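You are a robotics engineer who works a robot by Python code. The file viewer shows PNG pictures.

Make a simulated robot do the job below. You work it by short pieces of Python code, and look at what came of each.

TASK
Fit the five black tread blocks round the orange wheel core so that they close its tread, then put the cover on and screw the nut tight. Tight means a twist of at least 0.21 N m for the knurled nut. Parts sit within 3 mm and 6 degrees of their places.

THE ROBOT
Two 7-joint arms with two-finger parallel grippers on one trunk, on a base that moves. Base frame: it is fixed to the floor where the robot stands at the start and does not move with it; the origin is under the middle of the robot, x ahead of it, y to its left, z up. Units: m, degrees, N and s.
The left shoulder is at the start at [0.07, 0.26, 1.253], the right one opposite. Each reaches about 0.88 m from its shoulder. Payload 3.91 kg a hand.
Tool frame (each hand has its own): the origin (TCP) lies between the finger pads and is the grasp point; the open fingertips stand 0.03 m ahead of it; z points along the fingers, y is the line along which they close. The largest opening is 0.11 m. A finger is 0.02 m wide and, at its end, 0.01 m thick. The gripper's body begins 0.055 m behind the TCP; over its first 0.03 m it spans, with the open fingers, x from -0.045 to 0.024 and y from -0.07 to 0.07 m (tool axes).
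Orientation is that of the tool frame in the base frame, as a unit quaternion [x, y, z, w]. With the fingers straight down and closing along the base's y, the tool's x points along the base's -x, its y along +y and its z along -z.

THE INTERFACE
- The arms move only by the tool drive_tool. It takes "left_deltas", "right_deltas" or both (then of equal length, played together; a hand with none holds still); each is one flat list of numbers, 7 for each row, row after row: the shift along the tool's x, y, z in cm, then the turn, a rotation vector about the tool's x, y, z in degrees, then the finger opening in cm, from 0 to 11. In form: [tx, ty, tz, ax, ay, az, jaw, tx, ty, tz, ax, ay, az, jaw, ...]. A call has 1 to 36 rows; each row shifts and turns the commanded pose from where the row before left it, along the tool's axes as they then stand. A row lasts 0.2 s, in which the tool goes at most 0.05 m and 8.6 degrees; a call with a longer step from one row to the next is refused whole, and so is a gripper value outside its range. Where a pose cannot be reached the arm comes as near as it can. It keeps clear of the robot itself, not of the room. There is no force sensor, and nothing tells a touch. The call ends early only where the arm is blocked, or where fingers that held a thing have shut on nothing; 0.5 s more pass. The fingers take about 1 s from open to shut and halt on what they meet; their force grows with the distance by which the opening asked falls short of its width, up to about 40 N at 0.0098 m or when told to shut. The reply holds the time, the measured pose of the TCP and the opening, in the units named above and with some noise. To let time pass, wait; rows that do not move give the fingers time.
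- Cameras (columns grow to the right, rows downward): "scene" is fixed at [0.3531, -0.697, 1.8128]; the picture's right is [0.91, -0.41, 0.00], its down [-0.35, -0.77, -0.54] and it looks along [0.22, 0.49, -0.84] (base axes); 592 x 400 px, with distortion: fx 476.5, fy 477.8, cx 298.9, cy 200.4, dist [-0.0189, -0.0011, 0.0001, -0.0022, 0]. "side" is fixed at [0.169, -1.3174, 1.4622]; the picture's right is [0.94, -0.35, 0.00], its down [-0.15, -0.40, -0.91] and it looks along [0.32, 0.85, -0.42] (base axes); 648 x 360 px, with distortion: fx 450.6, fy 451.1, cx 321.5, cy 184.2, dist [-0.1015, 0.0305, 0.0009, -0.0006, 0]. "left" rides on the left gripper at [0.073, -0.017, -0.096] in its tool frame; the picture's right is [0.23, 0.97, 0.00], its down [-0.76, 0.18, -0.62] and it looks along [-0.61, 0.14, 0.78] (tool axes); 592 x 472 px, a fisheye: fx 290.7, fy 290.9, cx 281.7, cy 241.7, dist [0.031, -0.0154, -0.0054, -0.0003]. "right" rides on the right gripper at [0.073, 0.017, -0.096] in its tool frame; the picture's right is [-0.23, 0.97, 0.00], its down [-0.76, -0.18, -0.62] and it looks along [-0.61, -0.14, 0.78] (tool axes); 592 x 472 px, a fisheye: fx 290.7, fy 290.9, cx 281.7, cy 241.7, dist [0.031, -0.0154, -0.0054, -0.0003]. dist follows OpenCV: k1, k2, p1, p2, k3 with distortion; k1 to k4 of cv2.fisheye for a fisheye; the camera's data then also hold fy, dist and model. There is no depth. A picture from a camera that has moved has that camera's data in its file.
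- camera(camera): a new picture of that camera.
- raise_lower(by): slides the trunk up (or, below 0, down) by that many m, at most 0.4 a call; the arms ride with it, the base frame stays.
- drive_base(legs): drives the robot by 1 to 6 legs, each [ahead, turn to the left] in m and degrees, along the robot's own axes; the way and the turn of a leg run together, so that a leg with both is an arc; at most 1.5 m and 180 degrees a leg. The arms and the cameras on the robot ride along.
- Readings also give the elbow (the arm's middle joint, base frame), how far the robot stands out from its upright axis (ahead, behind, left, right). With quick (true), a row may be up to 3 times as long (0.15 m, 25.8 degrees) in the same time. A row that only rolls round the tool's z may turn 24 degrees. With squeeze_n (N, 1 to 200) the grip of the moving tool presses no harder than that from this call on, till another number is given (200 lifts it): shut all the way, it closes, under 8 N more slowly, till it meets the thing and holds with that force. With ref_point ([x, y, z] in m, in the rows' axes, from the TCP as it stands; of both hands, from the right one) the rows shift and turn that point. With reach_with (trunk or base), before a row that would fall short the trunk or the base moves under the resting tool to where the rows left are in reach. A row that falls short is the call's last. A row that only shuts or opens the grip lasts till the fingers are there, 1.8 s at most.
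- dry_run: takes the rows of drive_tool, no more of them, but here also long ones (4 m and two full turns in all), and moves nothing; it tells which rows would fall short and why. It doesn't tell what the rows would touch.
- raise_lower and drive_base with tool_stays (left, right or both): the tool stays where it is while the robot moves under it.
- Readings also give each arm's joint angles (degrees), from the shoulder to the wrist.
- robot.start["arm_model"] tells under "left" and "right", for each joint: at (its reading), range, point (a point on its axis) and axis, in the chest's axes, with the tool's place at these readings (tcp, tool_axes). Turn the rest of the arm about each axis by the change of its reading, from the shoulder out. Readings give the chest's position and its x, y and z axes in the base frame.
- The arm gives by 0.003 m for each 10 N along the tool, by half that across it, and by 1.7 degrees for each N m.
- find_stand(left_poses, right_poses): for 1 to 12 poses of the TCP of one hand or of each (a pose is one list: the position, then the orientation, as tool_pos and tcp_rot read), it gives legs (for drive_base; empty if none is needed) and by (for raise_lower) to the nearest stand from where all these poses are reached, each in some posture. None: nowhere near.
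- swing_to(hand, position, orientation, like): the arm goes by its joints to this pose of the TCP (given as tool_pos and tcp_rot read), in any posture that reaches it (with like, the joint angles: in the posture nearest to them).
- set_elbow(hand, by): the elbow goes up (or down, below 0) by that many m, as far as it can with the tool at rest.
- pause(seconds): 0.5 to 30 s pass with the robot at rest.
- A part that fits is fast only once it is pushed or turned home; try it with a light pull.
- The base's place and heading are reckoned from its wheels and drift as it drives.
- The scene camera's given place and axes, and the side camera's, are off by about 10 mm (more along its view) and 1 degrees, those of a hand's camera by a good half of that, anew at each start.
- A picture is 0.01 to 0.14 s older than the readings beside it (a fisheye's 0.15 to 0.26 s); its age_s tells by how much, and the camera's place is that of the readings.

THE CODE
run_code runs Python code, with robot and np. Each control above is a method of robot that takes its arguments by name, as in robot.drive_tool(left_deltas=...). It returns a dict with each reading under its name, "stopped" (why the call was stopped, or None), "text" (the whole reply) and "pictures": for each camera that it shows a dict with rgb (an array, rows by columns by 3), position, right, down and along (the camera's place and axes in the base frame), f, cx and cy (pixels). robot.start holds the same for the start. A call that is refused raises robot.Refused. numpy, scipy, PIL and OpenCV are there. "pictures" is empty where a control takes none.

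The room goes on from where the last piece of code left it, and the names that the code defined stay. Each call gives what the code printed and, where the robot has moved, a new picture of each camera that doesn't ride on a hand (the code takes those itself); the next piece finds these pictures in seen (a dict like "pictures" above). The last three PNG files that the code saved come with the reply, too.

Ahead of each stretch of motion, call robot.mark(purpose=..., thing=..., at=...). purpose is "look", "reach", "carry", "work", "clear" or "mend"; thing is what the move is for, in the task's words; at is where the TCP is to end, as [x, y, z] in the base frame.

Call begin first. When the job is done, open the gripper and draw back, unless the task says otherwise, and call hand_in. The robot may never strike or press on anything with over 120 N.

Request:
begin()

```text
The code runs in /workdir/runs/start0.
time: 0.0
left_tool_pos: [0.3173, -0.0167, 1.1013]
left_tcp_rot: [0.0, 1.0, 0.0, 0.0]
left_width: 0.11
left_joint angles: [137.4, -8.3, -112.7, 125.8, -39.1, 22.3, -135.2]
left_elbow: [0.3306, 0.1775, 1.5188]
right_tool_pos: [0.3797, -0.4997, 1.045]
right_tcp_rot: [0.0, 1.0, 0.0, 0.0]
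right_width: 0.1098
right_joint angles: [-25.7, 119.6, 10.7, 121.2, -61.1, 13.6, 134.2]
right_elbow: [0.1788, -0.587, 1.4135]
trunk travel left (down, up): [-0.763, 0.177]
robot x, y, heading: [0.0057, -0.0043, 0.0]
stands out: [0.433, 0.284, 0.324, 0.67]
chest position: [-0.0016, 0.0002, 1.2534]
chest axes: [[1.0, 0.0, -0.0001], [0.0, 1.0, 0.0003], [0.0001, -0.0003, 1.0]]
at 0 s; pictures: scene, side
```

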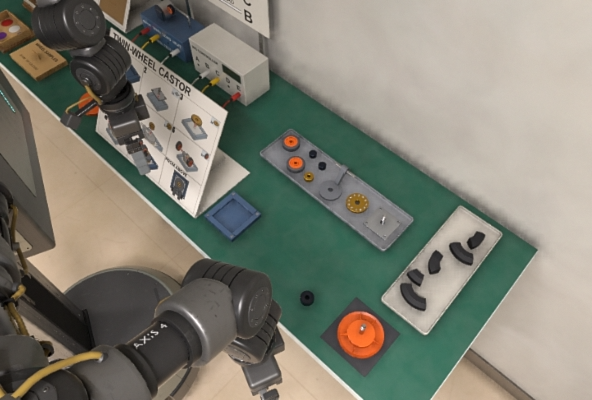

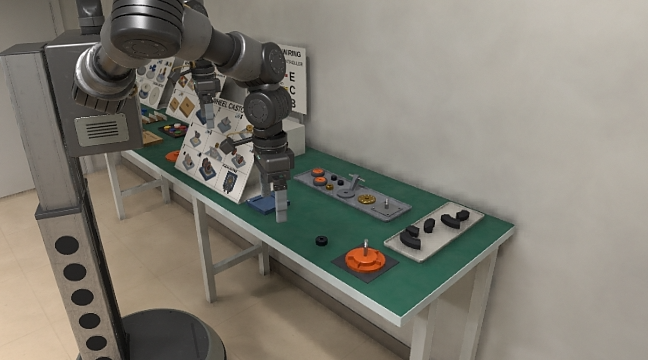

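```python
from PIL import Image
import cv2
print(robot.start.keys())
print(robot.start['text'])
print(robot.start['arm_model'])
P=robot.start['pictures']
for k,v in P.items():
    print(k,{a:b for a,b in v.items() if a!='rgb'})
def crop(pic,x0,y0,x1,y1,s,name):
    im=pic['rgb'] if isinstance(pic,dict) else pic
    im=np.asarray(im).astype(np.uint8)[y0:y1,x0:x1]
    im=cv2.resize(im,None,fx=s,fy=s,interpolation=cv2.INTER_CUBIC)
    Image.fromarray(im).save(name)
crop(P['scene'],280,190,520,400,5,'a.png')
crop(P['side'],290,160,520,300,5,'b.png')
r=robot.camera(camera='right')
print(r['text'])
crop(r['pictures']['right'],0,0,592,472,2,'c.png')
```

```text
dict_keys(['stopped', 'text', 'time', 'left_tool_pos', 'left_tcp_rot', 'left_width', 'left_joint angles', 'left_elbow', 'right_tool_pos', 'right_tcp_rot', 'right_width', 'right_joint angles', 'right_elbow', 'trunk travel left (down, up)', 'robot x, y, heading', 'stands out', 'chest position', 'chest axes', 'pictures', 'arm_model'])
time: 0.0
left_tool_pos: [0.3173, -0.0167, 1.1013]
left_tcp_rot: [0.0, 1.0, 0.0, 0.0]
left_width: 0.11
left_joint angles: [137.4, -8.3, -112.7, 125.8, -39.1, 22.3, -135.2]
left_elbow: [0.3306, 0.1775, 1.5188]
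right_tool_pos: [0.3797, -0.4997, 1.045]
right_tcp_rot: [0.0, 1.0, 0.0, 0.0]
right_width: 0.1098
right_joint angles: [-25.7, 119.6, 10.7, 121.2, -61.1, 13.6, 134.2]
right_elbow: [0.1788, -0.587, 1.4135]
trunk travel left (down, up): [-0.763, 0.177]
robot x, y, heading: [0.0057, -0.0043, 0.0]
stands out: [0.433, 0.284, 0.324, 0.67]
chest position: [-0.0016, 0.0002, 1.2534]
chest axes: [[1.0, 0.0, -0.0001], [0.0, 1.0, 0.0003], [0.0001, -0.0003, 1.0]]
{'left': {'at': [137.36, -8.33, -112.71, 125.83, -39.12, 22.29, -135.17], 'range': [[-66.0, 170.0], [-23.0, 147.0], [-147.0, 147.0], [2.0, 144.0], [-84.0, 84.0], [-115.0, 115.0], [-172.0, 172.0]], 'point': [[0.0698, 0.1881, 0.0], [0.0698, 0.2605, 0.0], [0.1459, 0.2441, 0.0827], [0.3294, 0.1774, 0.2643], [0.2951, 0.0051, 0.1096], [0.316, -0.0156, 0.0378], [0.3161, -0.0156, -0.0172]], 'axis': [[0.0, -1.0, 0.0003], [-0.7357, 0.0002, 0.6773], [-0.6701, 0.1447, -0.728], [0.7166, 0.3818, -0.5837], [-0.6566, 0.6517, -0.3797], [0.7045, 0.7097, 0.0], [-0.0004, 0.0004, 1.0]], 'slides': [False, False, False, False, False, False, False], 'tcp': [0.3161, -0.0157, -0.1522], 'tool_axes': [[-1.0, -0.0007, -0.0004], [-0.0007, 1.0, -0.0004], [0.0004, -0.0004, -1.0]]}, 'right': {'at': [-25.73, 119.57, 10.74, 121.15, -61.08, 13.61, 134.21], 'range': [[-66.0, 170.0], [-23.0, 147.0], [-147.0, 147.0], [2.0, 144.0], [-84.0, 84.0], [-115.0, 115.0], [-172.0, 172.0]], 'point': [[0.0698, -0.1875, 0.0001], [0.0698, -0.2598, 0.0001], [0.0941, -0.3586, 0.0506], [0.1805, -0.5861, 0.1598], [0.3656, -0.485, 0.058], [0.3783, -0.4981, -0.0173], [0.3783, -0.4981, -0.0723]], 'axis': [[0.0, -1.0, 0.0003], [-0.9009, 0.0001, 0.434], [0.2141, -0.8697, 0.4448], [0.2029, 0.485, 0.8506], [0.6776, -0.6967, 0.2356], [0.7169, 0.6972, 0.0], [0.0002, -0.0003, -1.0]], 'slides':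 [False, False, False, False, False, False, False], 'tcp': [0.3783, -0.4981, -0.2073], 'tool_axes': [[-1.0, 0.0001, -0.0002], [0.0001, 1.0, -0.0003], [0.0002, -0.0003, -1.0]]}}
scene {'position': array([ 0.3531, -0.697 ,  1.8128]), 'right': array([ 0.911 , -0.4123,  0.    ]), 'down': array([-0.3473, -0.7673, -0.5392]), 'along': array([ 0.2223,  0.4912, -0.8422]), 'f': 476.5, 'cx': 298.9, 'cy': 200.4, 'fy': 477.8, 'dist': array([-0.0189, -0.0011,  0.0001, -0.0022,  0.    ]), 'model': 'radial', 'age_s': 0.096}
right {'position': array([ 0.3054, -0.4831,  1.1403]), 'right': array([2.273e-01, 9.738e-01, 7.000e-04]), 'down': array([ 0.7622, -0.1784,  0.6222]), 'along': array([ 0.606 , -0.1409, -0.7828]), 'f': 290.7, 'cx': 281.7, 'cy': 241.7, 'fy': 290.9, 'dist': array([ 0.031 , -0.0154, -0.0054, -0.0003]), 'model': 'fisheye', 'age_s': 0.247}
left {'position': array([ 0.2452, -0.0324,  1.1967]), 'right': array([-0.2282,  0.9736,  0.0011]), 'down': array([0.7614, 0.1777, 0.6234]), 'along': array([ 0.6068,  0.1431, -0.7819]), 'f': 290.7, 'cx': 281.7, 'cy': 241.7, 'fy': 290.9, 'dist': array([ 0.031 , -0.0154, -0.0054, -0.0003]), 'model': 'fisheye', 'age_s': 0.24}
side {'position': array([ 0.169 , -1.3174,  1.4622]), 'right': array([ 0.9373, -0.3485,  0.    ]), 'down': array([-0.1471, -0.3956, -0.9065]), 'along': array([ 0.316 ,  0.8497, -0.4221]), 'f': 450.6, 'cx': 321.5, 'cy': 184.2, 'fy': 451.1, 'dist': array([-0.1015,  0.0305,  0.0009, -0.0006,  0.    ]), 'model': 'radial', 'age_s': 0.101}
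taken
at 0 s; pictures: a.png, b.png, c.png
```

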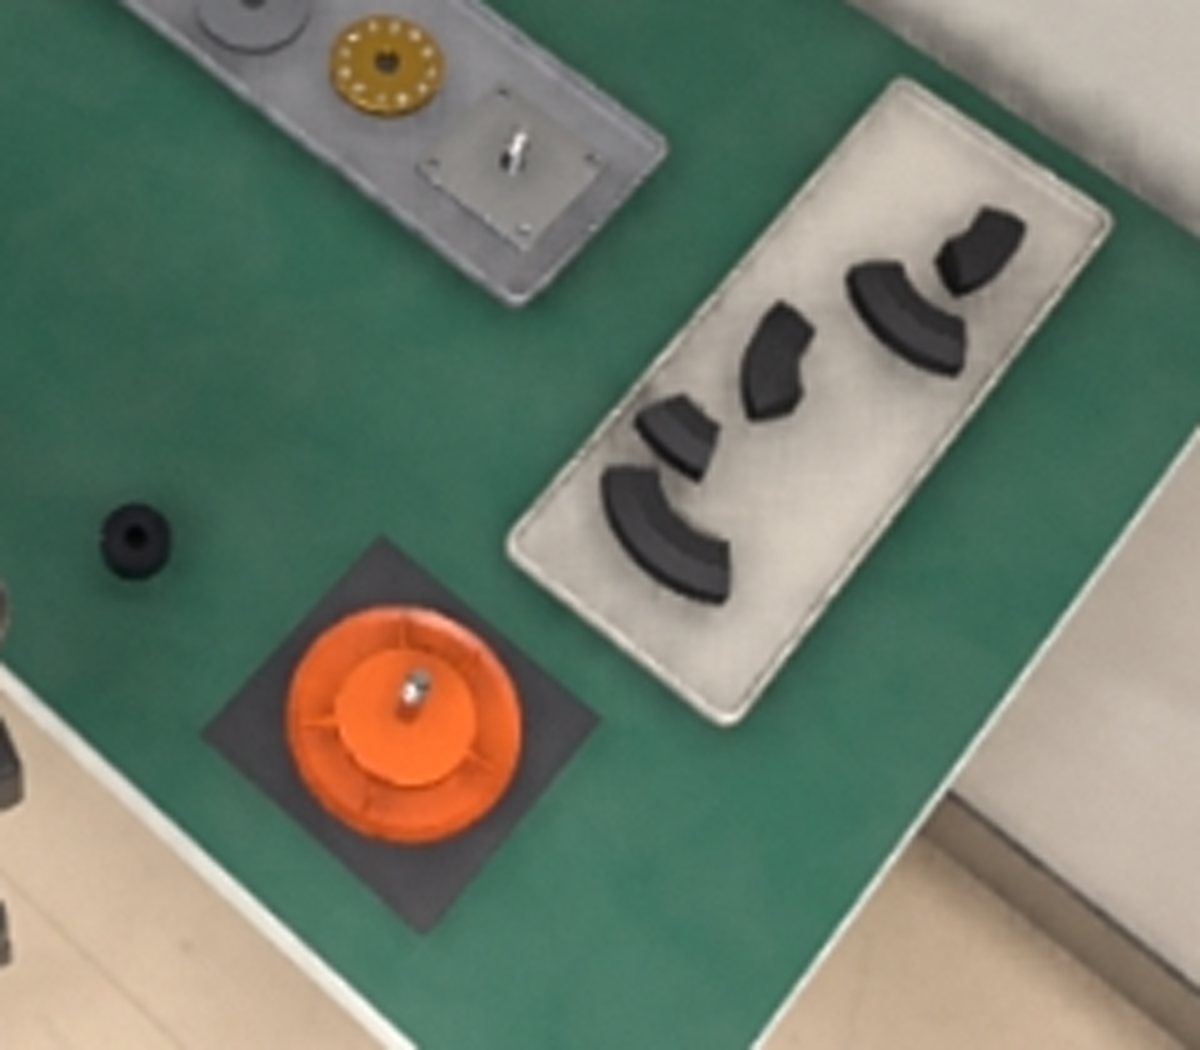

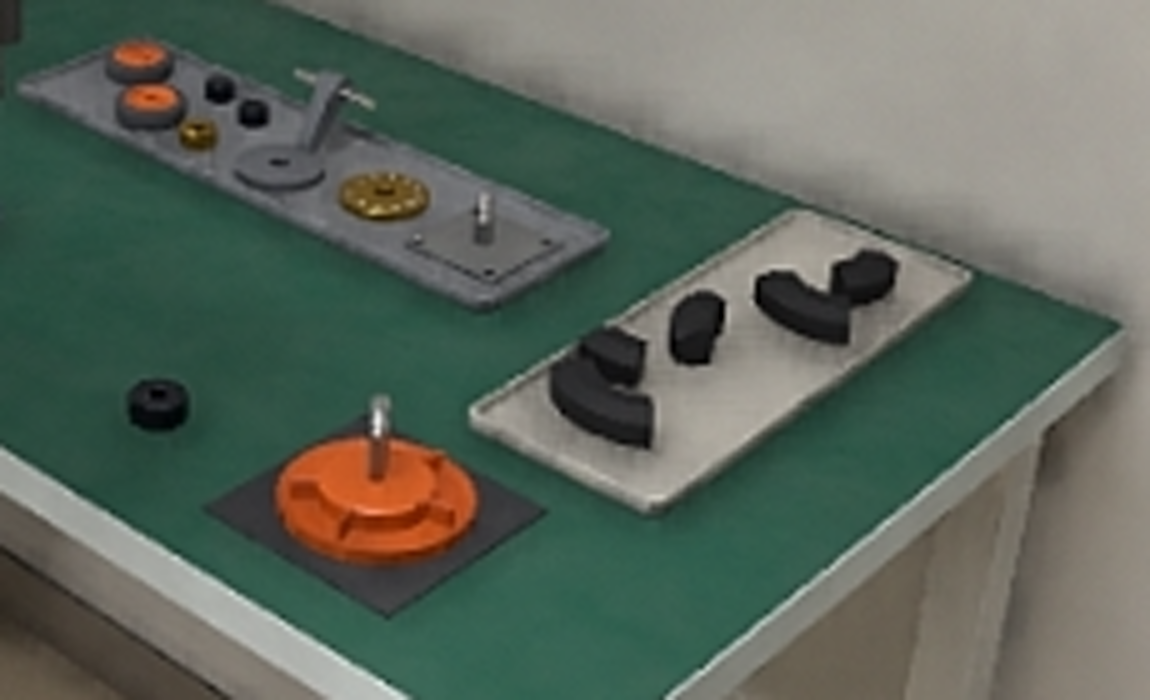

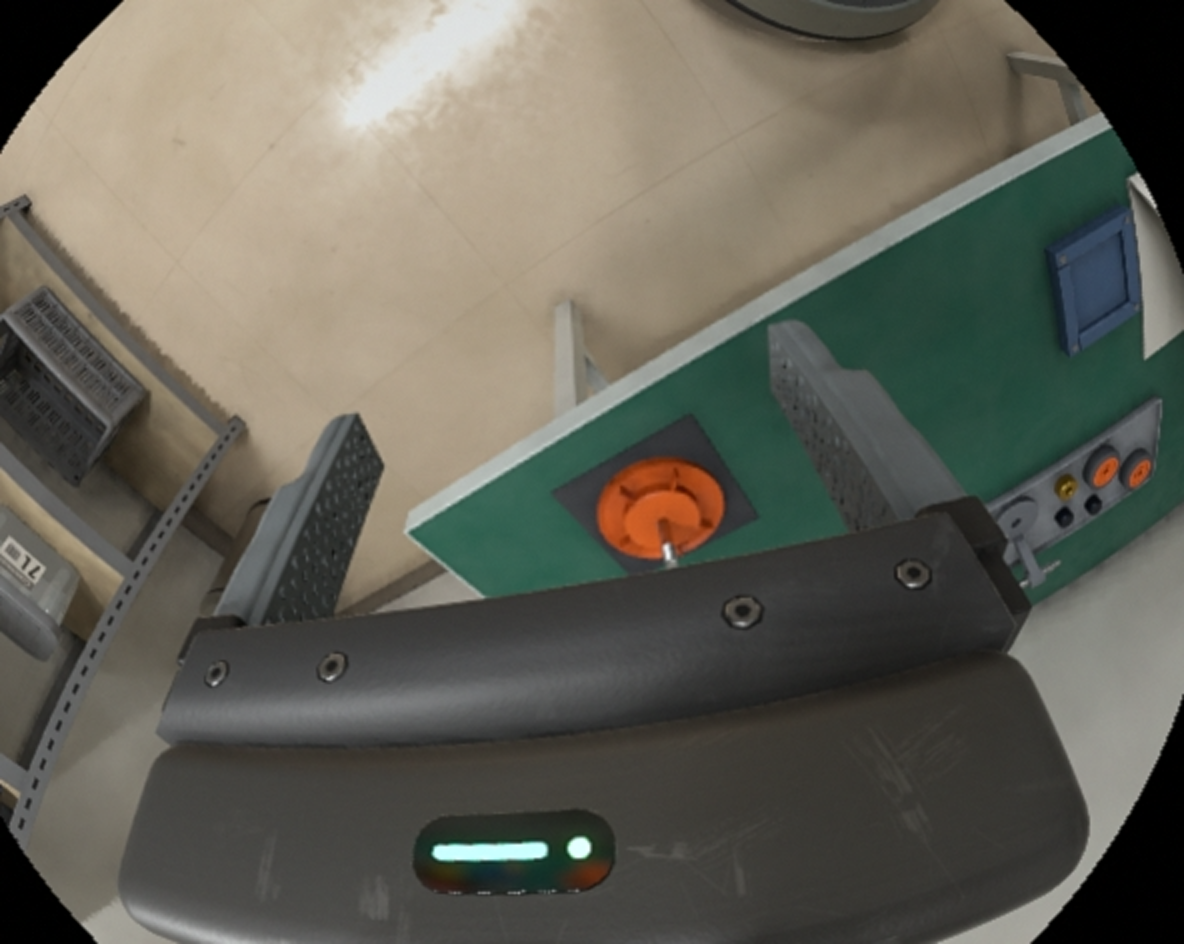

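```python
crop(P['scene'],0,0,300,260,4,'a.png')
crop(P['side'],110,30,330,230,5,'b.png')
r=robot.camera(camera='left')
crop(r['pictures']['left'],0,0,592,472,2,'c.png')
```

```text
at 0 s; pictures: a.png, b.png, c.png
```

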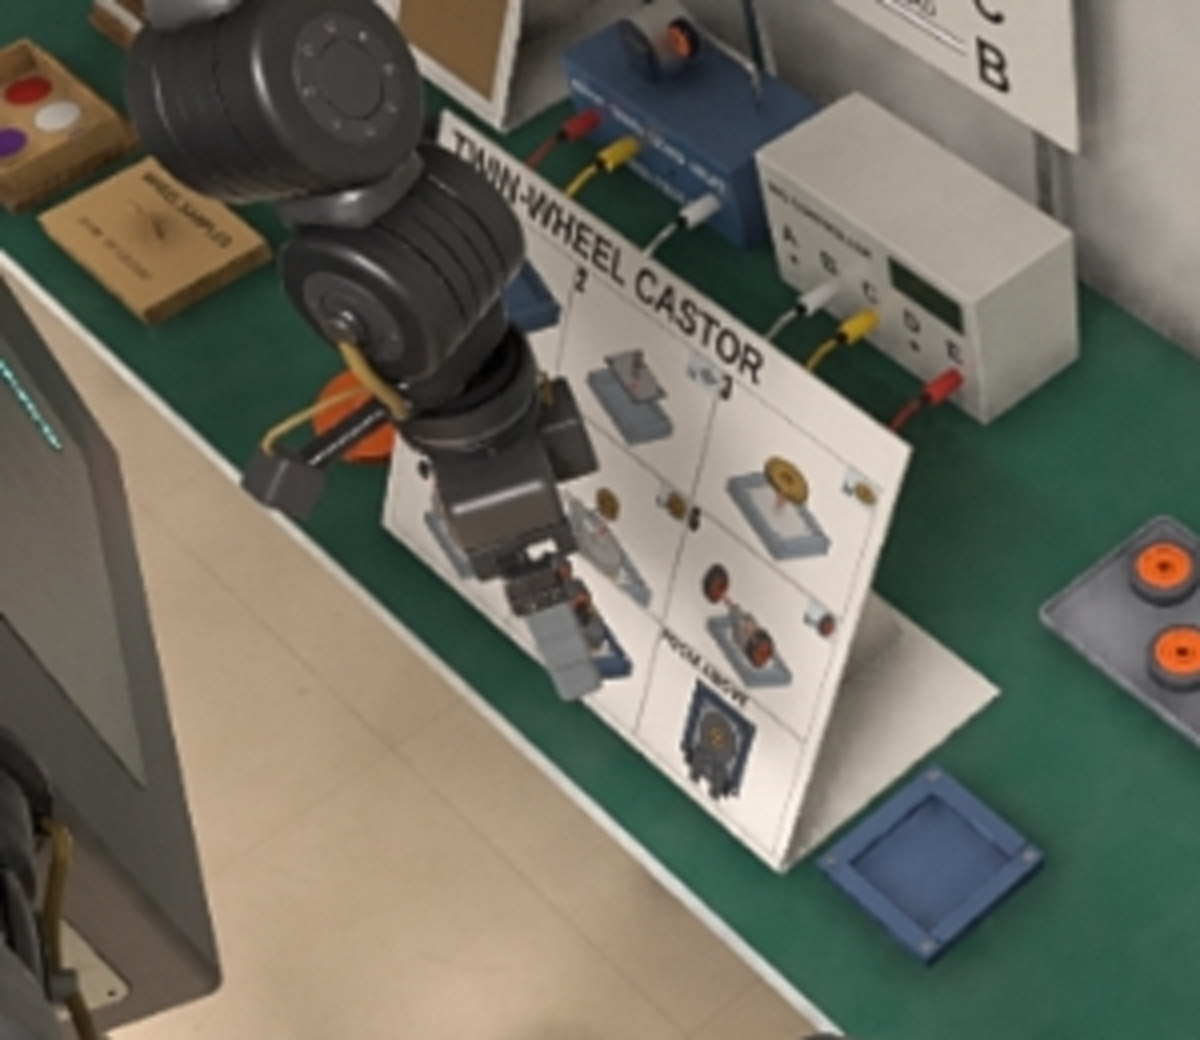

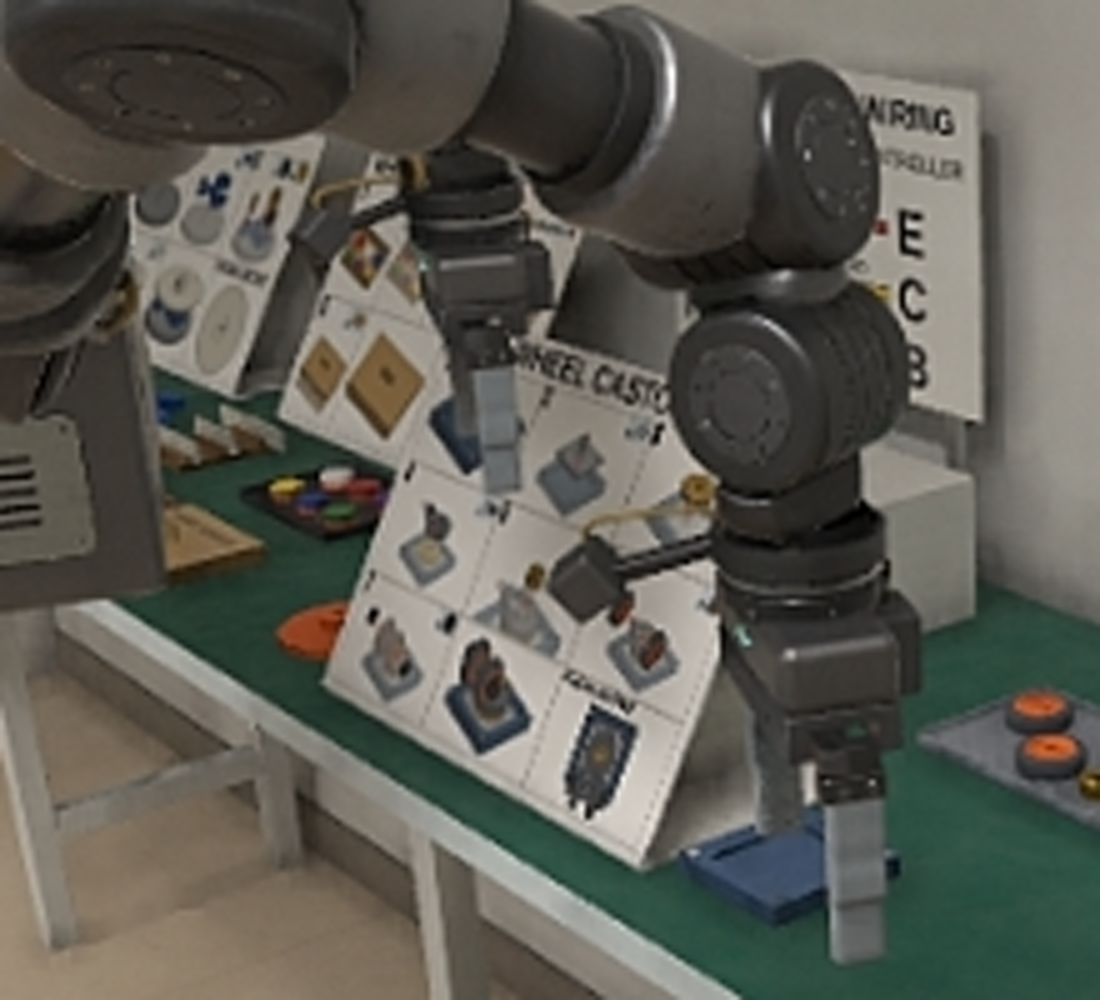

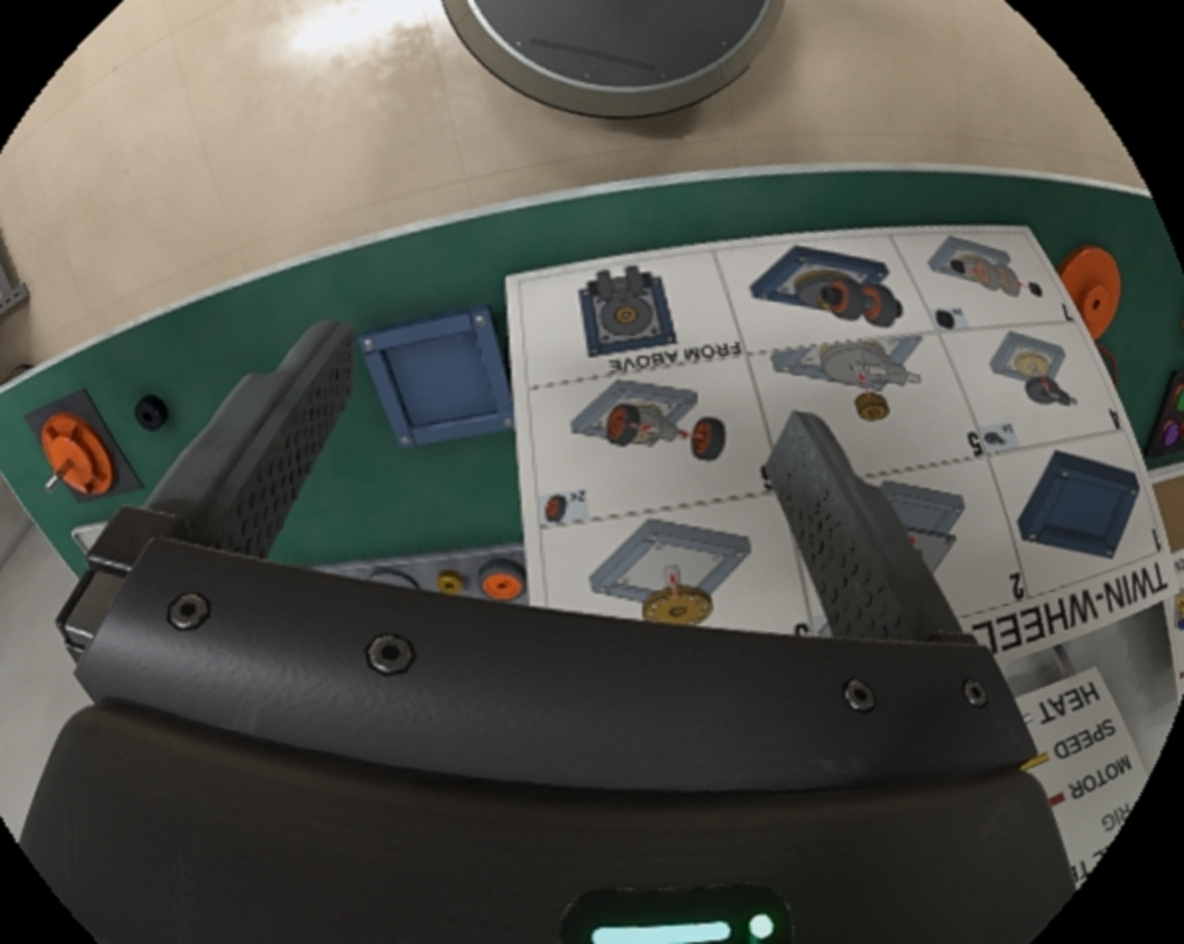

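```python
from scipy.spatial.transform import Rotation as Rot
from scipy.optimize import least_squares
def Kof(p): return np.array([[p['f'],0,p['cx']],[0,p['fy'],p['cy']],[0,0,1.]])
def Rof(p):
    R=np.array([p['right'],p['down'],p['along']],float).T
    u,s,vt=np.linalg.svd(R); return u@vt
def rays(p,uv):
    uv=np.asarray(uv,float).reshape(-1,1,2)
    if p['model']=='fisheye':
        x=(uv[:,0,0]-p['cx'])/p['f']; y=(uv[:,0,1]-p['cy'])/p['fy']
        rd=np.hypot(x,y); th=rd.copy(); k=p['dist']
        for i in range(20):
            f=th*(1+k[0]*th**2+k[1]*th**4+k[2]*th**6+k[3]*th**8)-rd
            df=1+3*k[0]*th**2+5*k[1]*th**4+7*k[2]*th**6+9*k[3]*th**8
            th=th-f/df
        s=np.sin(th)/np.maximum(rd,1e-12)
        d=np.c_[x*s,y*s,np.cos(th)]
    else:
        n=cv2.undistortPoints(uv,Kof(p),np.array(p['dist'],float)).reshape(-1,2)
        d=np.c_[n,np.ones(len(n))]; d/=np.linalg.norm(d,axis=1)[:,None]
    return d@Rof(p).T
def proj(p,X):
    X=np.asarray(X,float).reshape(-1,3)
    c=(X-np.array(p['position']))@Rof(p)
    if p['model']=='fisheye':
        r=np.hypot(c[:,0],c[:,1]); th=np.arctan2(r,c[:,2]); k=p['dist']
        rd=th*(1+k[0]*th**2+k[1]*th**4+k[2]*th**6+k[3]*th**8)
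        s=rd/np.maximum(r,1e-12)
        return np.c_[p['f']*c[:,0]*s+p['cx'],p['fy']*c[:,1]*s+p['cy']]
    uv,_=cv2.projectPoints(c,np.zeros(3),np.zeros(3),Kof(p),np.array(p['dist'],float))
    return uv.reshape(-1,2)
def onz(p,uv,z):
    d=rays(p,uv); o=np.array(p['position'],float)
    return o+d*((z-o[2])/d[:,2])[:,None]
def tri(obs):
    A=np.zeros((3,3));b=np.zeros(3)
    for p,uv in obs:
        d=rays(p,uv)[0];M=np.eye(3)-np.outer(d,d);A+=M;b+=M@np.array(p['position'])
    X=np.linalg.solve(A,b)
    return X,[np.round(proj(p,X)[0]-uv,1) for p,uv in obs]
np.set_printoptions(precision=4,suppress=True,linewidth=150)
R0=robot.camera(camera='right')['pictures']['right']
L0=robot.camera(camera='left')['pictures']['left']
S0=P['scene'];D0=P['side']
def un(x,y,x0,y0,s): return np.array([x0+(x+.5)/s-.5,y0+(y+.5)/s-.5])
sc=lambda x,y:un(x,y,280,190,5); sd=lambda x,y:un(x,y,290,160,5); h2=lambda x,y:un(x,y,0,0,2)
pts={'mat_left':[(S0,sc(201,735)),(D0,sd(203,509)),(R0,h2(693,415)),(L0,h2(84,390))],
'mat_near':[(S0,sc(424,936)),(D0,sd(387,615)),(R0,h2(552,492)),(L0,h2(25,415))],
'mat_right':[(S0,sc(602,718)),(D0,sd(549,511))],
'mat_far':[(S0,sc(383,535)),(R0,h2(759,516)),(L0,h2(143,489))],
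'nut':[(S0,sc(135,535)),(D0,sd(158,393)),(L0,h2(146,412))],
'stud':[(S0,sc(419,677)),(D0,sd(380,400)),(L0,h2(47,488))],
'tray_a':[(S0,sc(506,547)),(D0,sd(470,411))],
'tray_b':[(S0,sc(731,724)),(D0,sd(652,506))],
'tray_c':[(S0,sc(1112,217)),(D0,sd(972,271))],
'tray_d':[(S0,sc(900,77)),(D0,sd(797,209))],
'tablecorner':[(D0,np.array([402.,317])),(R0,h2(409,533))],
'cover':[(L0,h2(1096,303)),(D0,un(340,612,110,30,5))]
}
for k,v in pts.items(): print(k,*tri(v))
crop(L0,490,90,592,220,8,'a.png')
crop(R0,260,190,400,300,8,'b.png')
```

```text
mat_left [ 0.5258 -0.4377  0.8061] [array([ 2.7, -2.6]), array([ 2.3, -0.3]), array([ 4.3, -0.7]), array([-2.7, -6.9])]
mat_near [ 0.5733 -0.5488  0.8051] [array([ 2.6, -3.1]), array([1.5, 0. ]), array([3.7, 0.9]), array([-2.5, -6.1])]
mat_right [ 0.6774 -0.5064  0.8109] [array([ 0.8, -0.1]), array([-0.7,  0.1])]
mat_far [ 0.6419 -0.3909  0.8011] [array([ 3.7, -2.1]), array([4.1, 1.7]), array([-2. , -6.6])]
nut [ 0.5326 -0.3468  0.82  ] [array([ 1. , -3.2]), array([ 1.2, -0.1]), array([-1.6, -4.8])]
stud [ 0.6054 -0.4653  0.8695] [array([ 1.7, -4.4]), array([ 1.2, -0.4]), array([-1.9, -5.5])]
tray_a [ 0.6737 -0.4263  0.8236] [array([ 0.7, -0.1]), array([-0.6,  0.1])]
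tray_b [ 0.7217 -0.5326  0.82  ] [array([ 0.3, -0. ]), array([-0.2,  0. ])]
tray_c [ 1.0152 -0.4057  0.8302] [array([ 1.5, -0.1]), array([-1.1,  0.3])]
tray_d [ 0.9681 -0.2978  0.8283] [array([ 0.9, -0.1]), array([-0.7,  0.2])]
tablecorner [ 0.5897 -0.6794  0.8016] [array([-0.3,  0.3]), array([0.1, 0.5])]
cover [0.2206 0.446  0.8261] [array([ 2.5, -3.6]), array([2.2, 0.1])]
at 0 s; pictures: a.png, b.png
```

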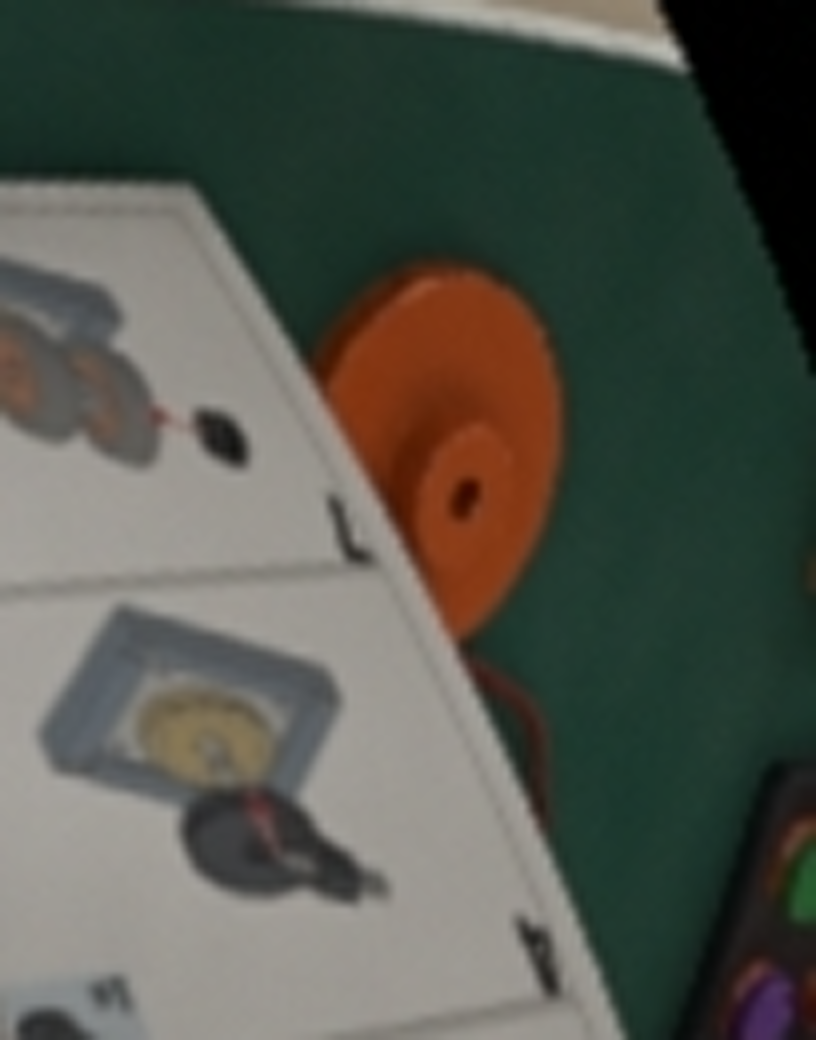

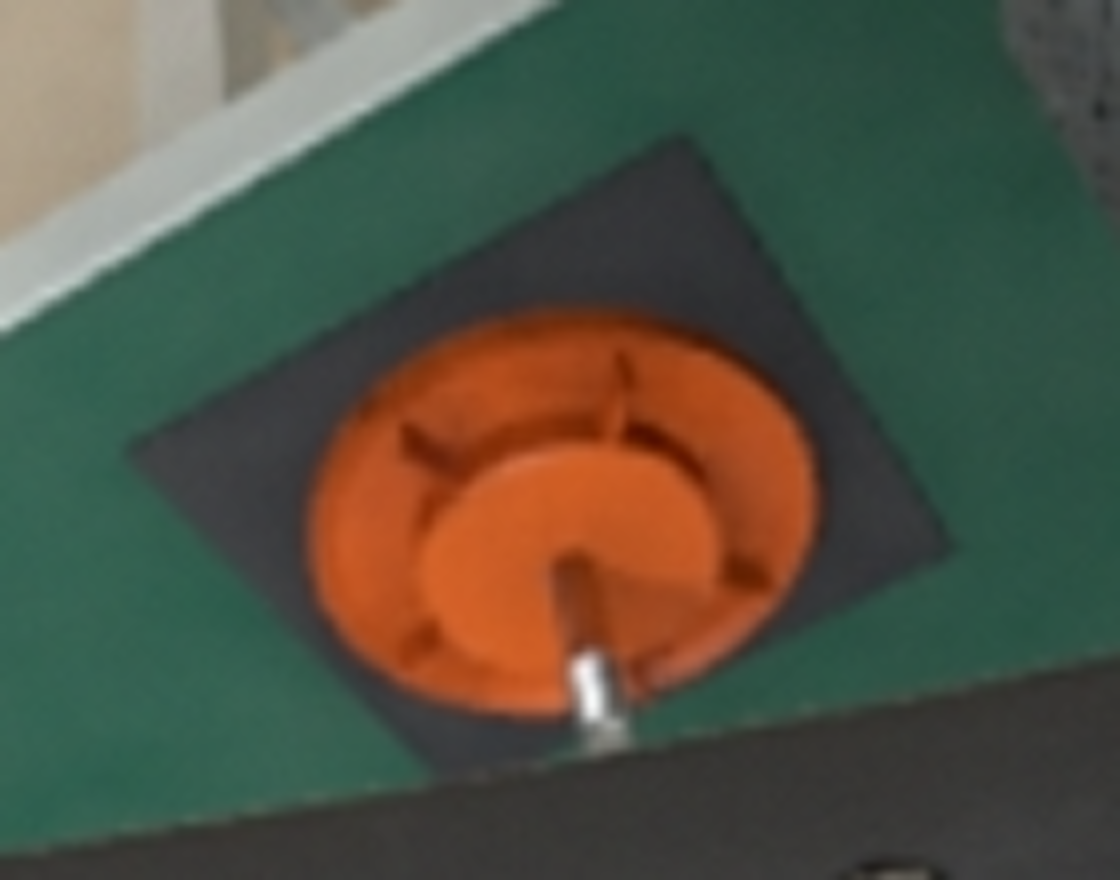

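```python
import time
def snap(cam,n=6):
    ps=[robot.camera(camera=cam)['pictures'][cam] for i in range(n)]
    p=dict(ps[0]); p['rgb']=np.mean([q['rgb'].astype(np.float32) for q in ps],0)
    for k in ['position','right','down','along']: p[k]=np.mean([q[k] for q in ps],0)
    p['sd']=float(np.mean(np.std([q['rgb'].astype(np.float32) for q in ps],0))); p['psd']=np.std([q['position'] for q in ps],0)
    return p
t=time.time()
S0=snap('scene');D0=snap('side');R0=snap('right');L0=snap('left')
print(time.time()-t,S0['sd'],R0['sd'],R0['psd'],R0['position'])
r=robot.camera(camera='right');print(r.keys(), r.get('time'))
def ortho(p,cx,cy,z,hw,hh=None,res=0.00025,gamma=1.0):
    # picture: right=+x, up=+y
    hh=hh or hw
    xs=np.arange(-hw,hw,res)+cx; ys=cy-np.arange(-hh,hh,res)
    X,Y=np.meshgrid(xs,ys)
    uv=proj(p,np.c_[X.ravel(),Y.ravel(),np.full(X.size,z)]).reshape(X.shape+(2,)).astype(np.float32)
    im=cv2.remap(np.asarray(p['rgb'],np.float32),uv[...,0],uv[...,1],cv2.INTER_CUBIC)
    return (255*(np.clip(im,0,255)/255)**gamma).astype(np.uint8)
def grid(im,cx,cy,hw,hh=None,res=0.00025,step=0.02):
    hh=hh or hw; im=im.copy()
    for x in np.arange(np.ceil((cx-hw)/step)*step,cx+hw,step):
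        c=int(round((x-cx+hw)/res)); cv2.putText(im,'%.2f'%x,(c-15,12),0,0.4,(255,255,0),1)
        for y in np.arange(np.ceil((cy-hh)/step)*step,cy+hh,step):
            r_=int(round((cy+hh-y)/res)); cv2.drawMarker(im,(c,r_),(0,255,255),0,5,1)
    for y in np.arange(np.ceil((cy-hh)/step)*step,cy+hh,step):
        r_=int(round((cy+hh-y)/res)); cv2.putText(im,'%.2f'%y,(0,r_+4),0,0.4,(255,255,0),1)
    return im
def save(im,name): Image.fromarray(np.clip(im,0,255).astype(np.uint8)).save(name)
save(grid(ortho(S0,0.76,-0.43,0.83,0.28,0.15,0.0004,0.7),0.76,-0.43,0.28,0.15,0.0004),'a.png')
print('legs',onz(D0,[[211,302],[121,219],[265,272]],0), onz(R0,[[283,151],[506,30]],0))
print('board',tri([(S0,un(911,452,0,0,4)),(S0,un(911,452,0,0,4)+1e-3)]) if 0 else '')
print(onz(S0,[un(783,872,0,0,4),un(383,522,0,0,4),un(1000,690,0,0,4)],0.81))
print(onz(L0,[h2(506,276),h2(1028,226)],0.81))
print(tri([(S0,un(443,113,0,0,4)),(L0,h2(1174,593))]))
crop(S0,385,220,500,325,10,'b.png')
crop(D0,325,195,485,290,8,'c.png')
```

```text
11.780003309249878 0.7096962332725525 1.5936797857284546 [0. 0. 0.] [ 0.3054 -0.4831  1.1403]
dict_keys(['stopped', 'text', 'taken', 'pictures']) None
legs [[ 0.2674  0.5206  0.    ]
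 [-0.1891  1.5782  0.    ]
 [ 0.5816  0.6739 -0.    ]] [[ 0.7256 -0.5749  0.    ]
 [ 0.2896  0.4974  0.    ]]
board 
[[ 0.367  -0.0533  0.81  ]
 [ 0.2006  0.3293  0.81  ]
 [ 0.5371  0.0198  0.81  ]]
[[ 0.3772 -0.0417  0.81  ]
 [ 0.2074  0.3369  0.81  ]]
(array([0.3386, 0.3684, 1.0738]), [array([0.2, 0.1]), array([ 0.4, -0.1])])
at 0 s; pictures: a.png, b.png, c.png
```

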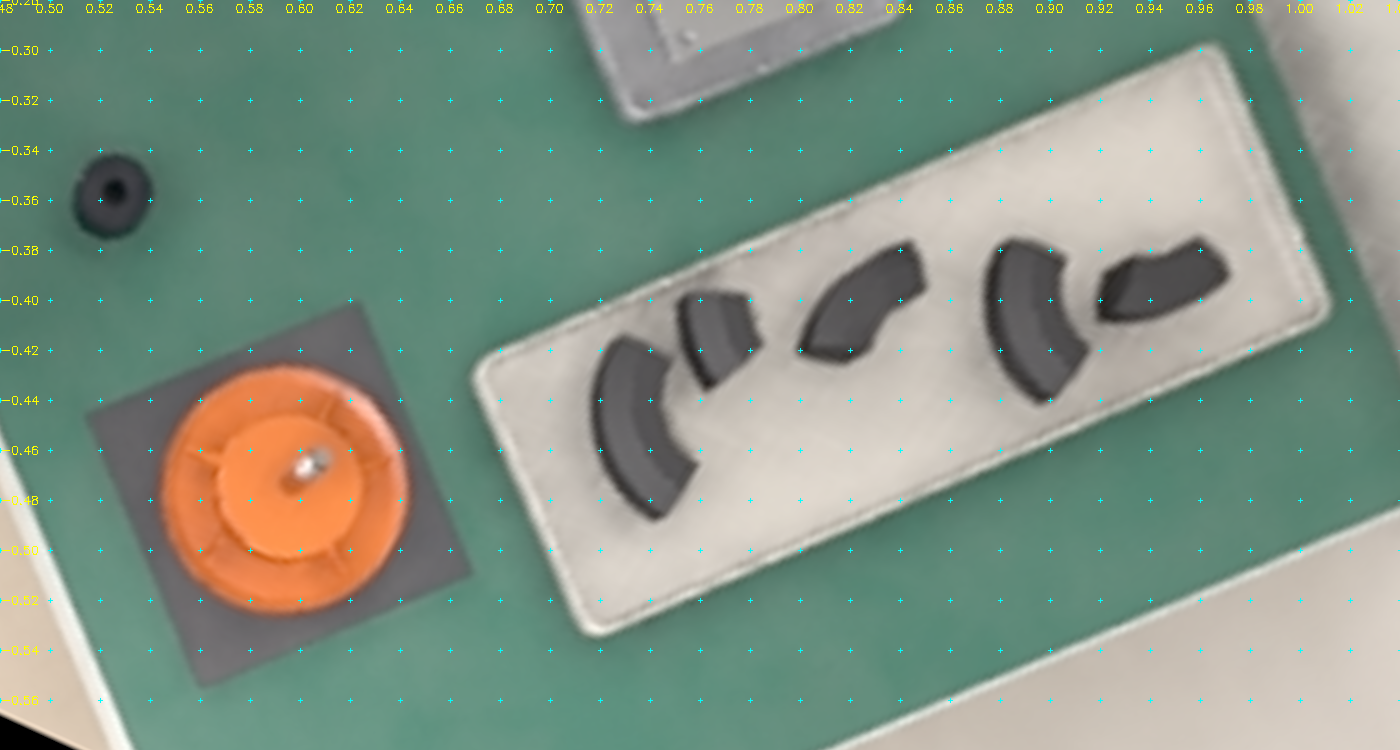

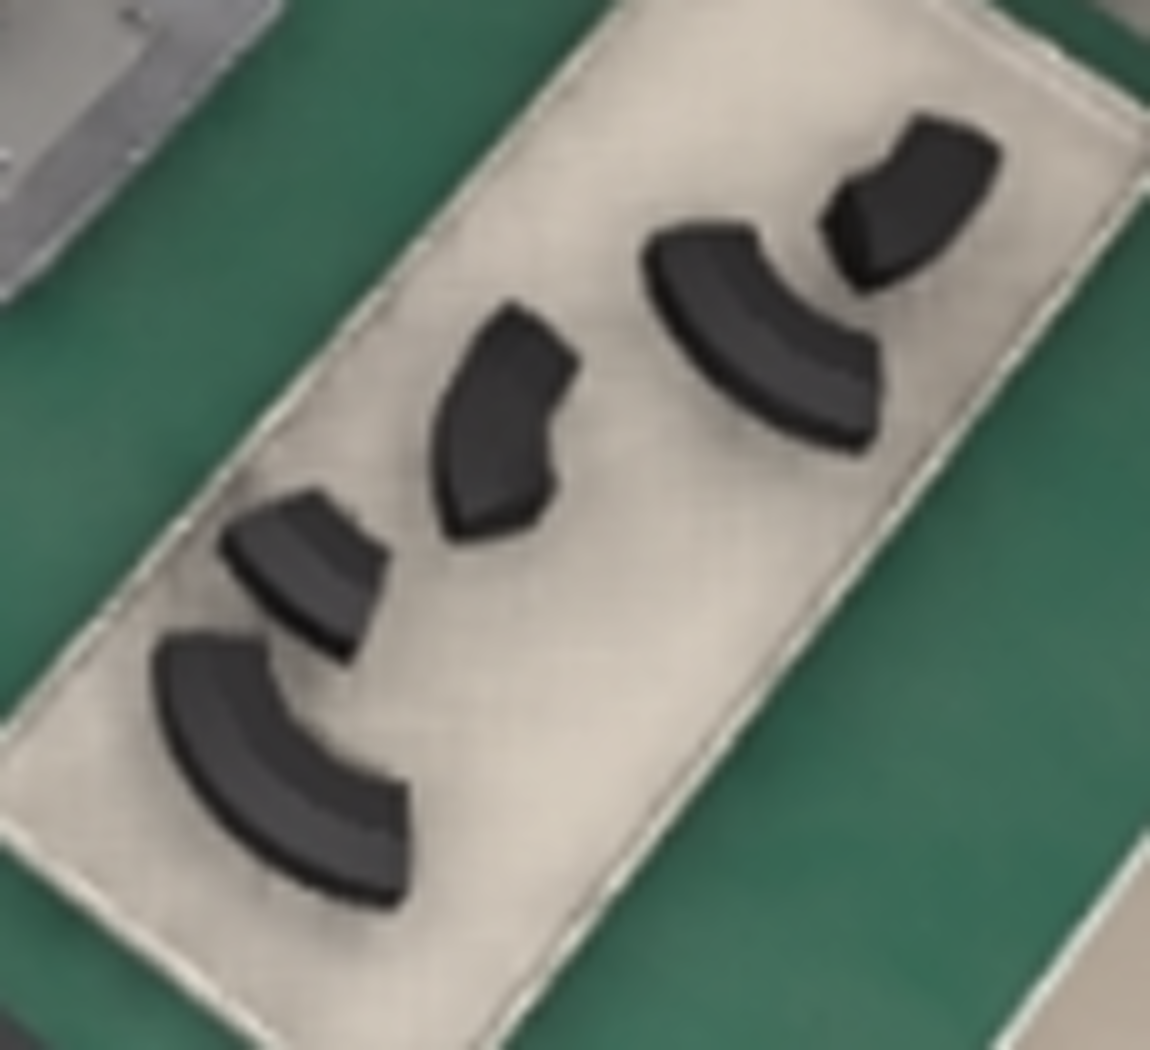

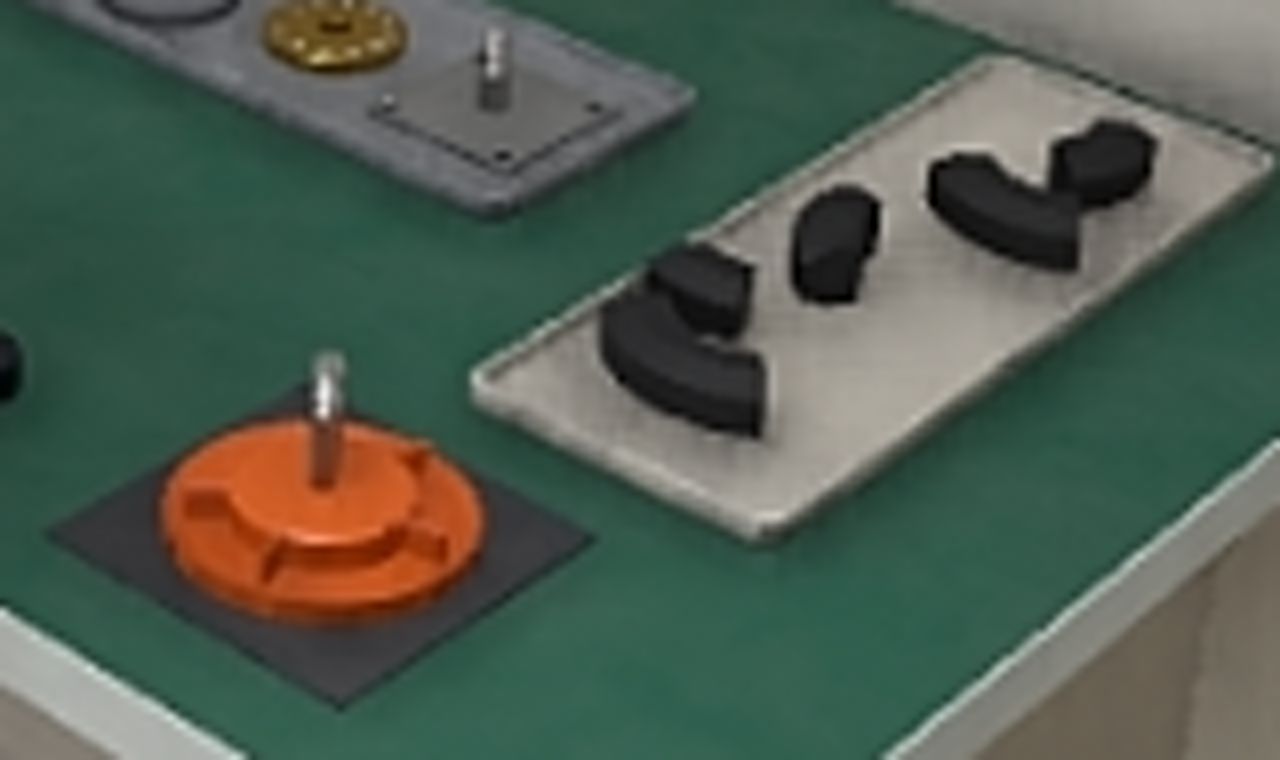

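```python
AM=robot.start['arm_model']
def fk(h,q,allp=False):
    m=AM[h];R=np.eye(3);t=np.zeros(3);pts=[];axs=[]
    for i in range(7):
        a=np.array(m['axis'][i]);a=a/np.linalg.norm(a);p=np.array(m['point'][i])
        pts.append(R@p+t);axs.append(R@a)
        Ri=Rot.from_rotvec(a*np.radians(q[i]-m['at'][i])).as_matrix()
        t=R@(p-Ri@p)+t;R=R@Ri
    T=R@np.array(m['tcp'])+t;Rt=R@np.array(m['tool_axes']).T
    return (T,Rt,np.array(pts),np.array(axs)) if allp else (T,Rt)
RD=Rot.from_quat([0,1,0,0])
def down(yaw): return Rot.from_euler('z',yaw,degrees=True)*RD
def ik(h,p,R,q0,w=0.002):
    rg=np.array(AM[h]['range']);mid=rg.mean(1);hf=(rg[:,1]-rg[:,0])/2
    def f(q):
        T,Rt=fk(h,q)
        return np.r_[(T-p)*10,Rot.from_matrix(Rt@R.as_matrix().T).as_rotvec(),w*((q-mid)/hf)**3]
    s=least_squares(f,np.clip(q0,rg[:,0]+1,rg[:,1]-1),bounds=(rg[:,0],rg[:,1]),x_scale=30,max_nfev=60)
    return s.x,np.linalg.norm(s.fun[:6])
for e in [2,30,60,90,120,130,144]:
    q=np.array(AM['right']['at']);q[3]=e
    T,Rt,pts,ax=fk('right',q,True);print(e,np.linalg.norm(pts[5]-pts[1]))
TA=np.radians(23.5);U=np.array([np.cos(TA),np.sin(TA),0]);V=np.array([-np.sin(TA),np.cos(TA),0])
pose=lambda p,yaw:list(p)+list(down(yaw).as_quat())
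core=[0.60,-0.472,0.86];cov=[0.22,0.446,0.85]
rp=[pose([.738,-.447,.85],10),pose([.952,-.39,.85],105),pose([.952,-.39,.92],105),pose([.895,-.405,.85],10),pose(core,0),pose([.6,-.472,.95],60),pose([.53,-.35,.84],20)]
lp=[pose(core,-40),pose([.6,-.472,.95],-40)]
print(robot.find_stand(left_poses=lp,right_poses=rp)['text'])
print(robot.find_stand(left_poses=lp+[pose(cov,23),pose([.22,.446,1.0],23)],right_poses=rp)['text'])
print(robot.find_stand(left_poses=[pose(cov,23),pose([.22,.446,1.0],23)])['text'])
```

```text
2 0.6526031301784108
30 0.6462290616697066
60 0.5985985706298996
90 0.5124686446092109
120 0.39517754444154407
130 0.351118420592721
144 0.2872628337258261
legs: [[0.0, -59.7], [1.0419, 0.0], [0.0, 149.7]]
by: -0.1
legs: None
by: None
legs: []
by: 0.1
at 0 s; pictures: scene, side
```

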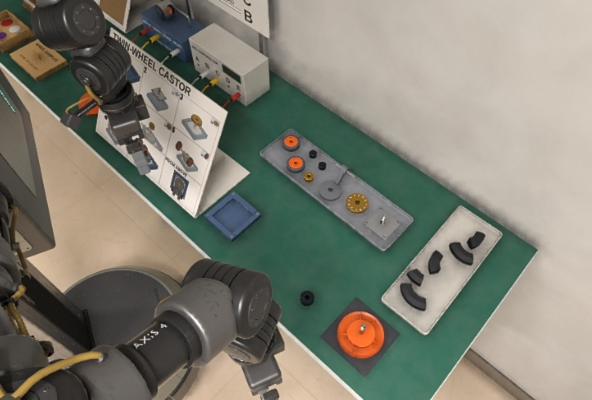

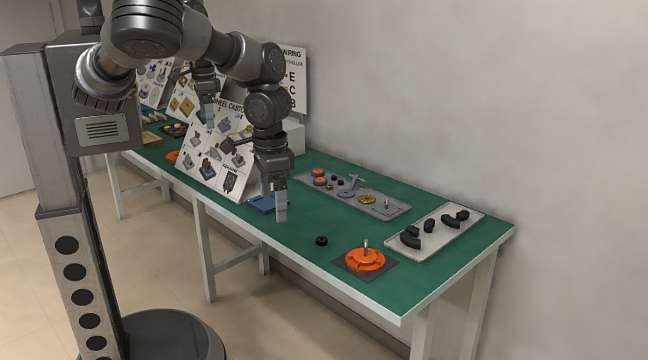

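```python
def tochest(st,p,yaw):
    x,y,hd,tz=st
    Rz=Rot.from_euler('z',-hd,degrees=True)
    return Rz.apply(np.array(p)-[x,y,1.2534+tz]),down(yaw-hd)
qR=np.array(AM['right']['at']);qL=np.array(AM['left']['at'])
qLm=np.array([-25,100,-10,100,60,13,-100.])
for (u0,v0,hd,tz) in [(0.12,-0.55,10,0.1),(0.09,-0.62,20,0.1),(0.06,-0.68,30,0.08),(0.03,-0.75,35,0.05),(0.0,-0.8,35,0)]:
    b=u0*U+v0*V;st=(b[0],b[1],23.5+hd,tz);print('stand',np.round(st,3))
    for nm,h,p,yaw,q0 in [('core','right',core,23,qR),('hover','right',[.6,-.472,.95],23,qR),('E','right',[.952,-.39,.85],23,qR),('nut','right',[.53,-.35,.84],23,qR),('Lcore','left',core,-30,qL),('Lcore2','left',core,-30,qLm)]:
        pc,Rc=tochest(st,p,yaw);q,e=ik(h,pc,Rc,q0);print('  ',nm,np.round(q),round(e,4))
print(onz(R0,[h2(240,425),h2(130,580),h2(225,555)],0))
```

```text
stand [ 0.329 -0.457 33.5    0.1  ]
   core [  -9.   25.  -54.  130.   26. -106.   42.] 0.0
   hover [  82.   27. -147.  144.  -19.  -51.  172.] 0.3765
   E [-66. 147.  11. 110.  -4.  -4. 163.] 1.5888
   nut [  -8.    4.  -50.  114.  -12. -106.   72.] 0.0
   Lcore [  53.  -23. -114.  100.  -84.  -53. -172.] 0.7904
   Lcore2 [   7.  -16.  -73.   88.    9. -105.    1.] 0.0
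stand [ 0.33  -0.533 43.5    0.1  ]
   core [  -7.   21.  -52.  127.   23. -108.   52.] 0.0
   hover [  78.   27. -147.  144.   -8.  -61.  172.] 0.432
   E [-66. 147.   8. 108.  -4.  -3. 171.] 1.4777
   nut [  -2.    1.  -50.  108.   -2. -106.   73.] 0.0
   Lcore [  57.  -23. -119.  103.  -84.  -55. -172.] 0.8696
   Lcore2 [   8.  -13.  -71.   90.   12. -106.  -13.] 0.0
stand [ 0.326 -0.6   53.5    0.08 ]
   core [  -3.   20.  -50.  128.   26. -113.   58.] 0.0
   hover [  81.   31. -147.  144.   -2.  -58.  172.] 0.5071
   E [-66. 147.   4. 106.  -4.  -3. 172.] 1.1757
   nut [-66. 147.  21. 137.  -1. -10. 172.] 2.5489
   Lcore [  63.  -23. -120.  107.  -84.  -56. -172.] 1.0055
   Lcore2 [  11.  -15.  -69.   90.   15. -108.  -28.] 0.0
stand [ 0.327 -0.676 58.5    0.05 ]
   core [-66. 147.  13. 138.   0. -12. 172.] 1.559
   hover [-66. 147.  17. 142.   2. -18. 172.] 0.985
   E [-66. 147.   6. 102.  -5.  -1. 172.] 1.0124
   nut [-66. 147.  25. 133.  -1.  -9. 172.] 2.3979
   Lcore [  71.  -23. -121.  111.  -84.  -55. -172.] 1.0322
   Lcore2 [  16.  -15.  -64.   92.   20. -113.  -42.] 0.0
stand [ 0.319 -0.734 58.5    0.   ]
   core [-66. 147.  21. 135.  -1. -12. 172.] 1.3207
   hover [-66. 147.  25. 140.   1. -20. 172.] 0.9038
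   E [-66. 147.  14.  97.  -9.   2. 172.] 0.8652
   nut [-66. 147.  31. 130.  -2.  -9. 172.] 2.2346
   Lcore [  83.  -23. -121.  115.  -84.  -50. -172.] 0.9876
   Lcore2 [-66. 147.  40. 136.  -6.  -7.  86.] 2.6002
[[ 0.8126 -1.4503  0.    ]
 [ 1.2639 -2.3458  0.    ]
 [ 1.2235 -1.7974  0.    ]]
at 0 s; pictures: none, as the robot has not moved
```

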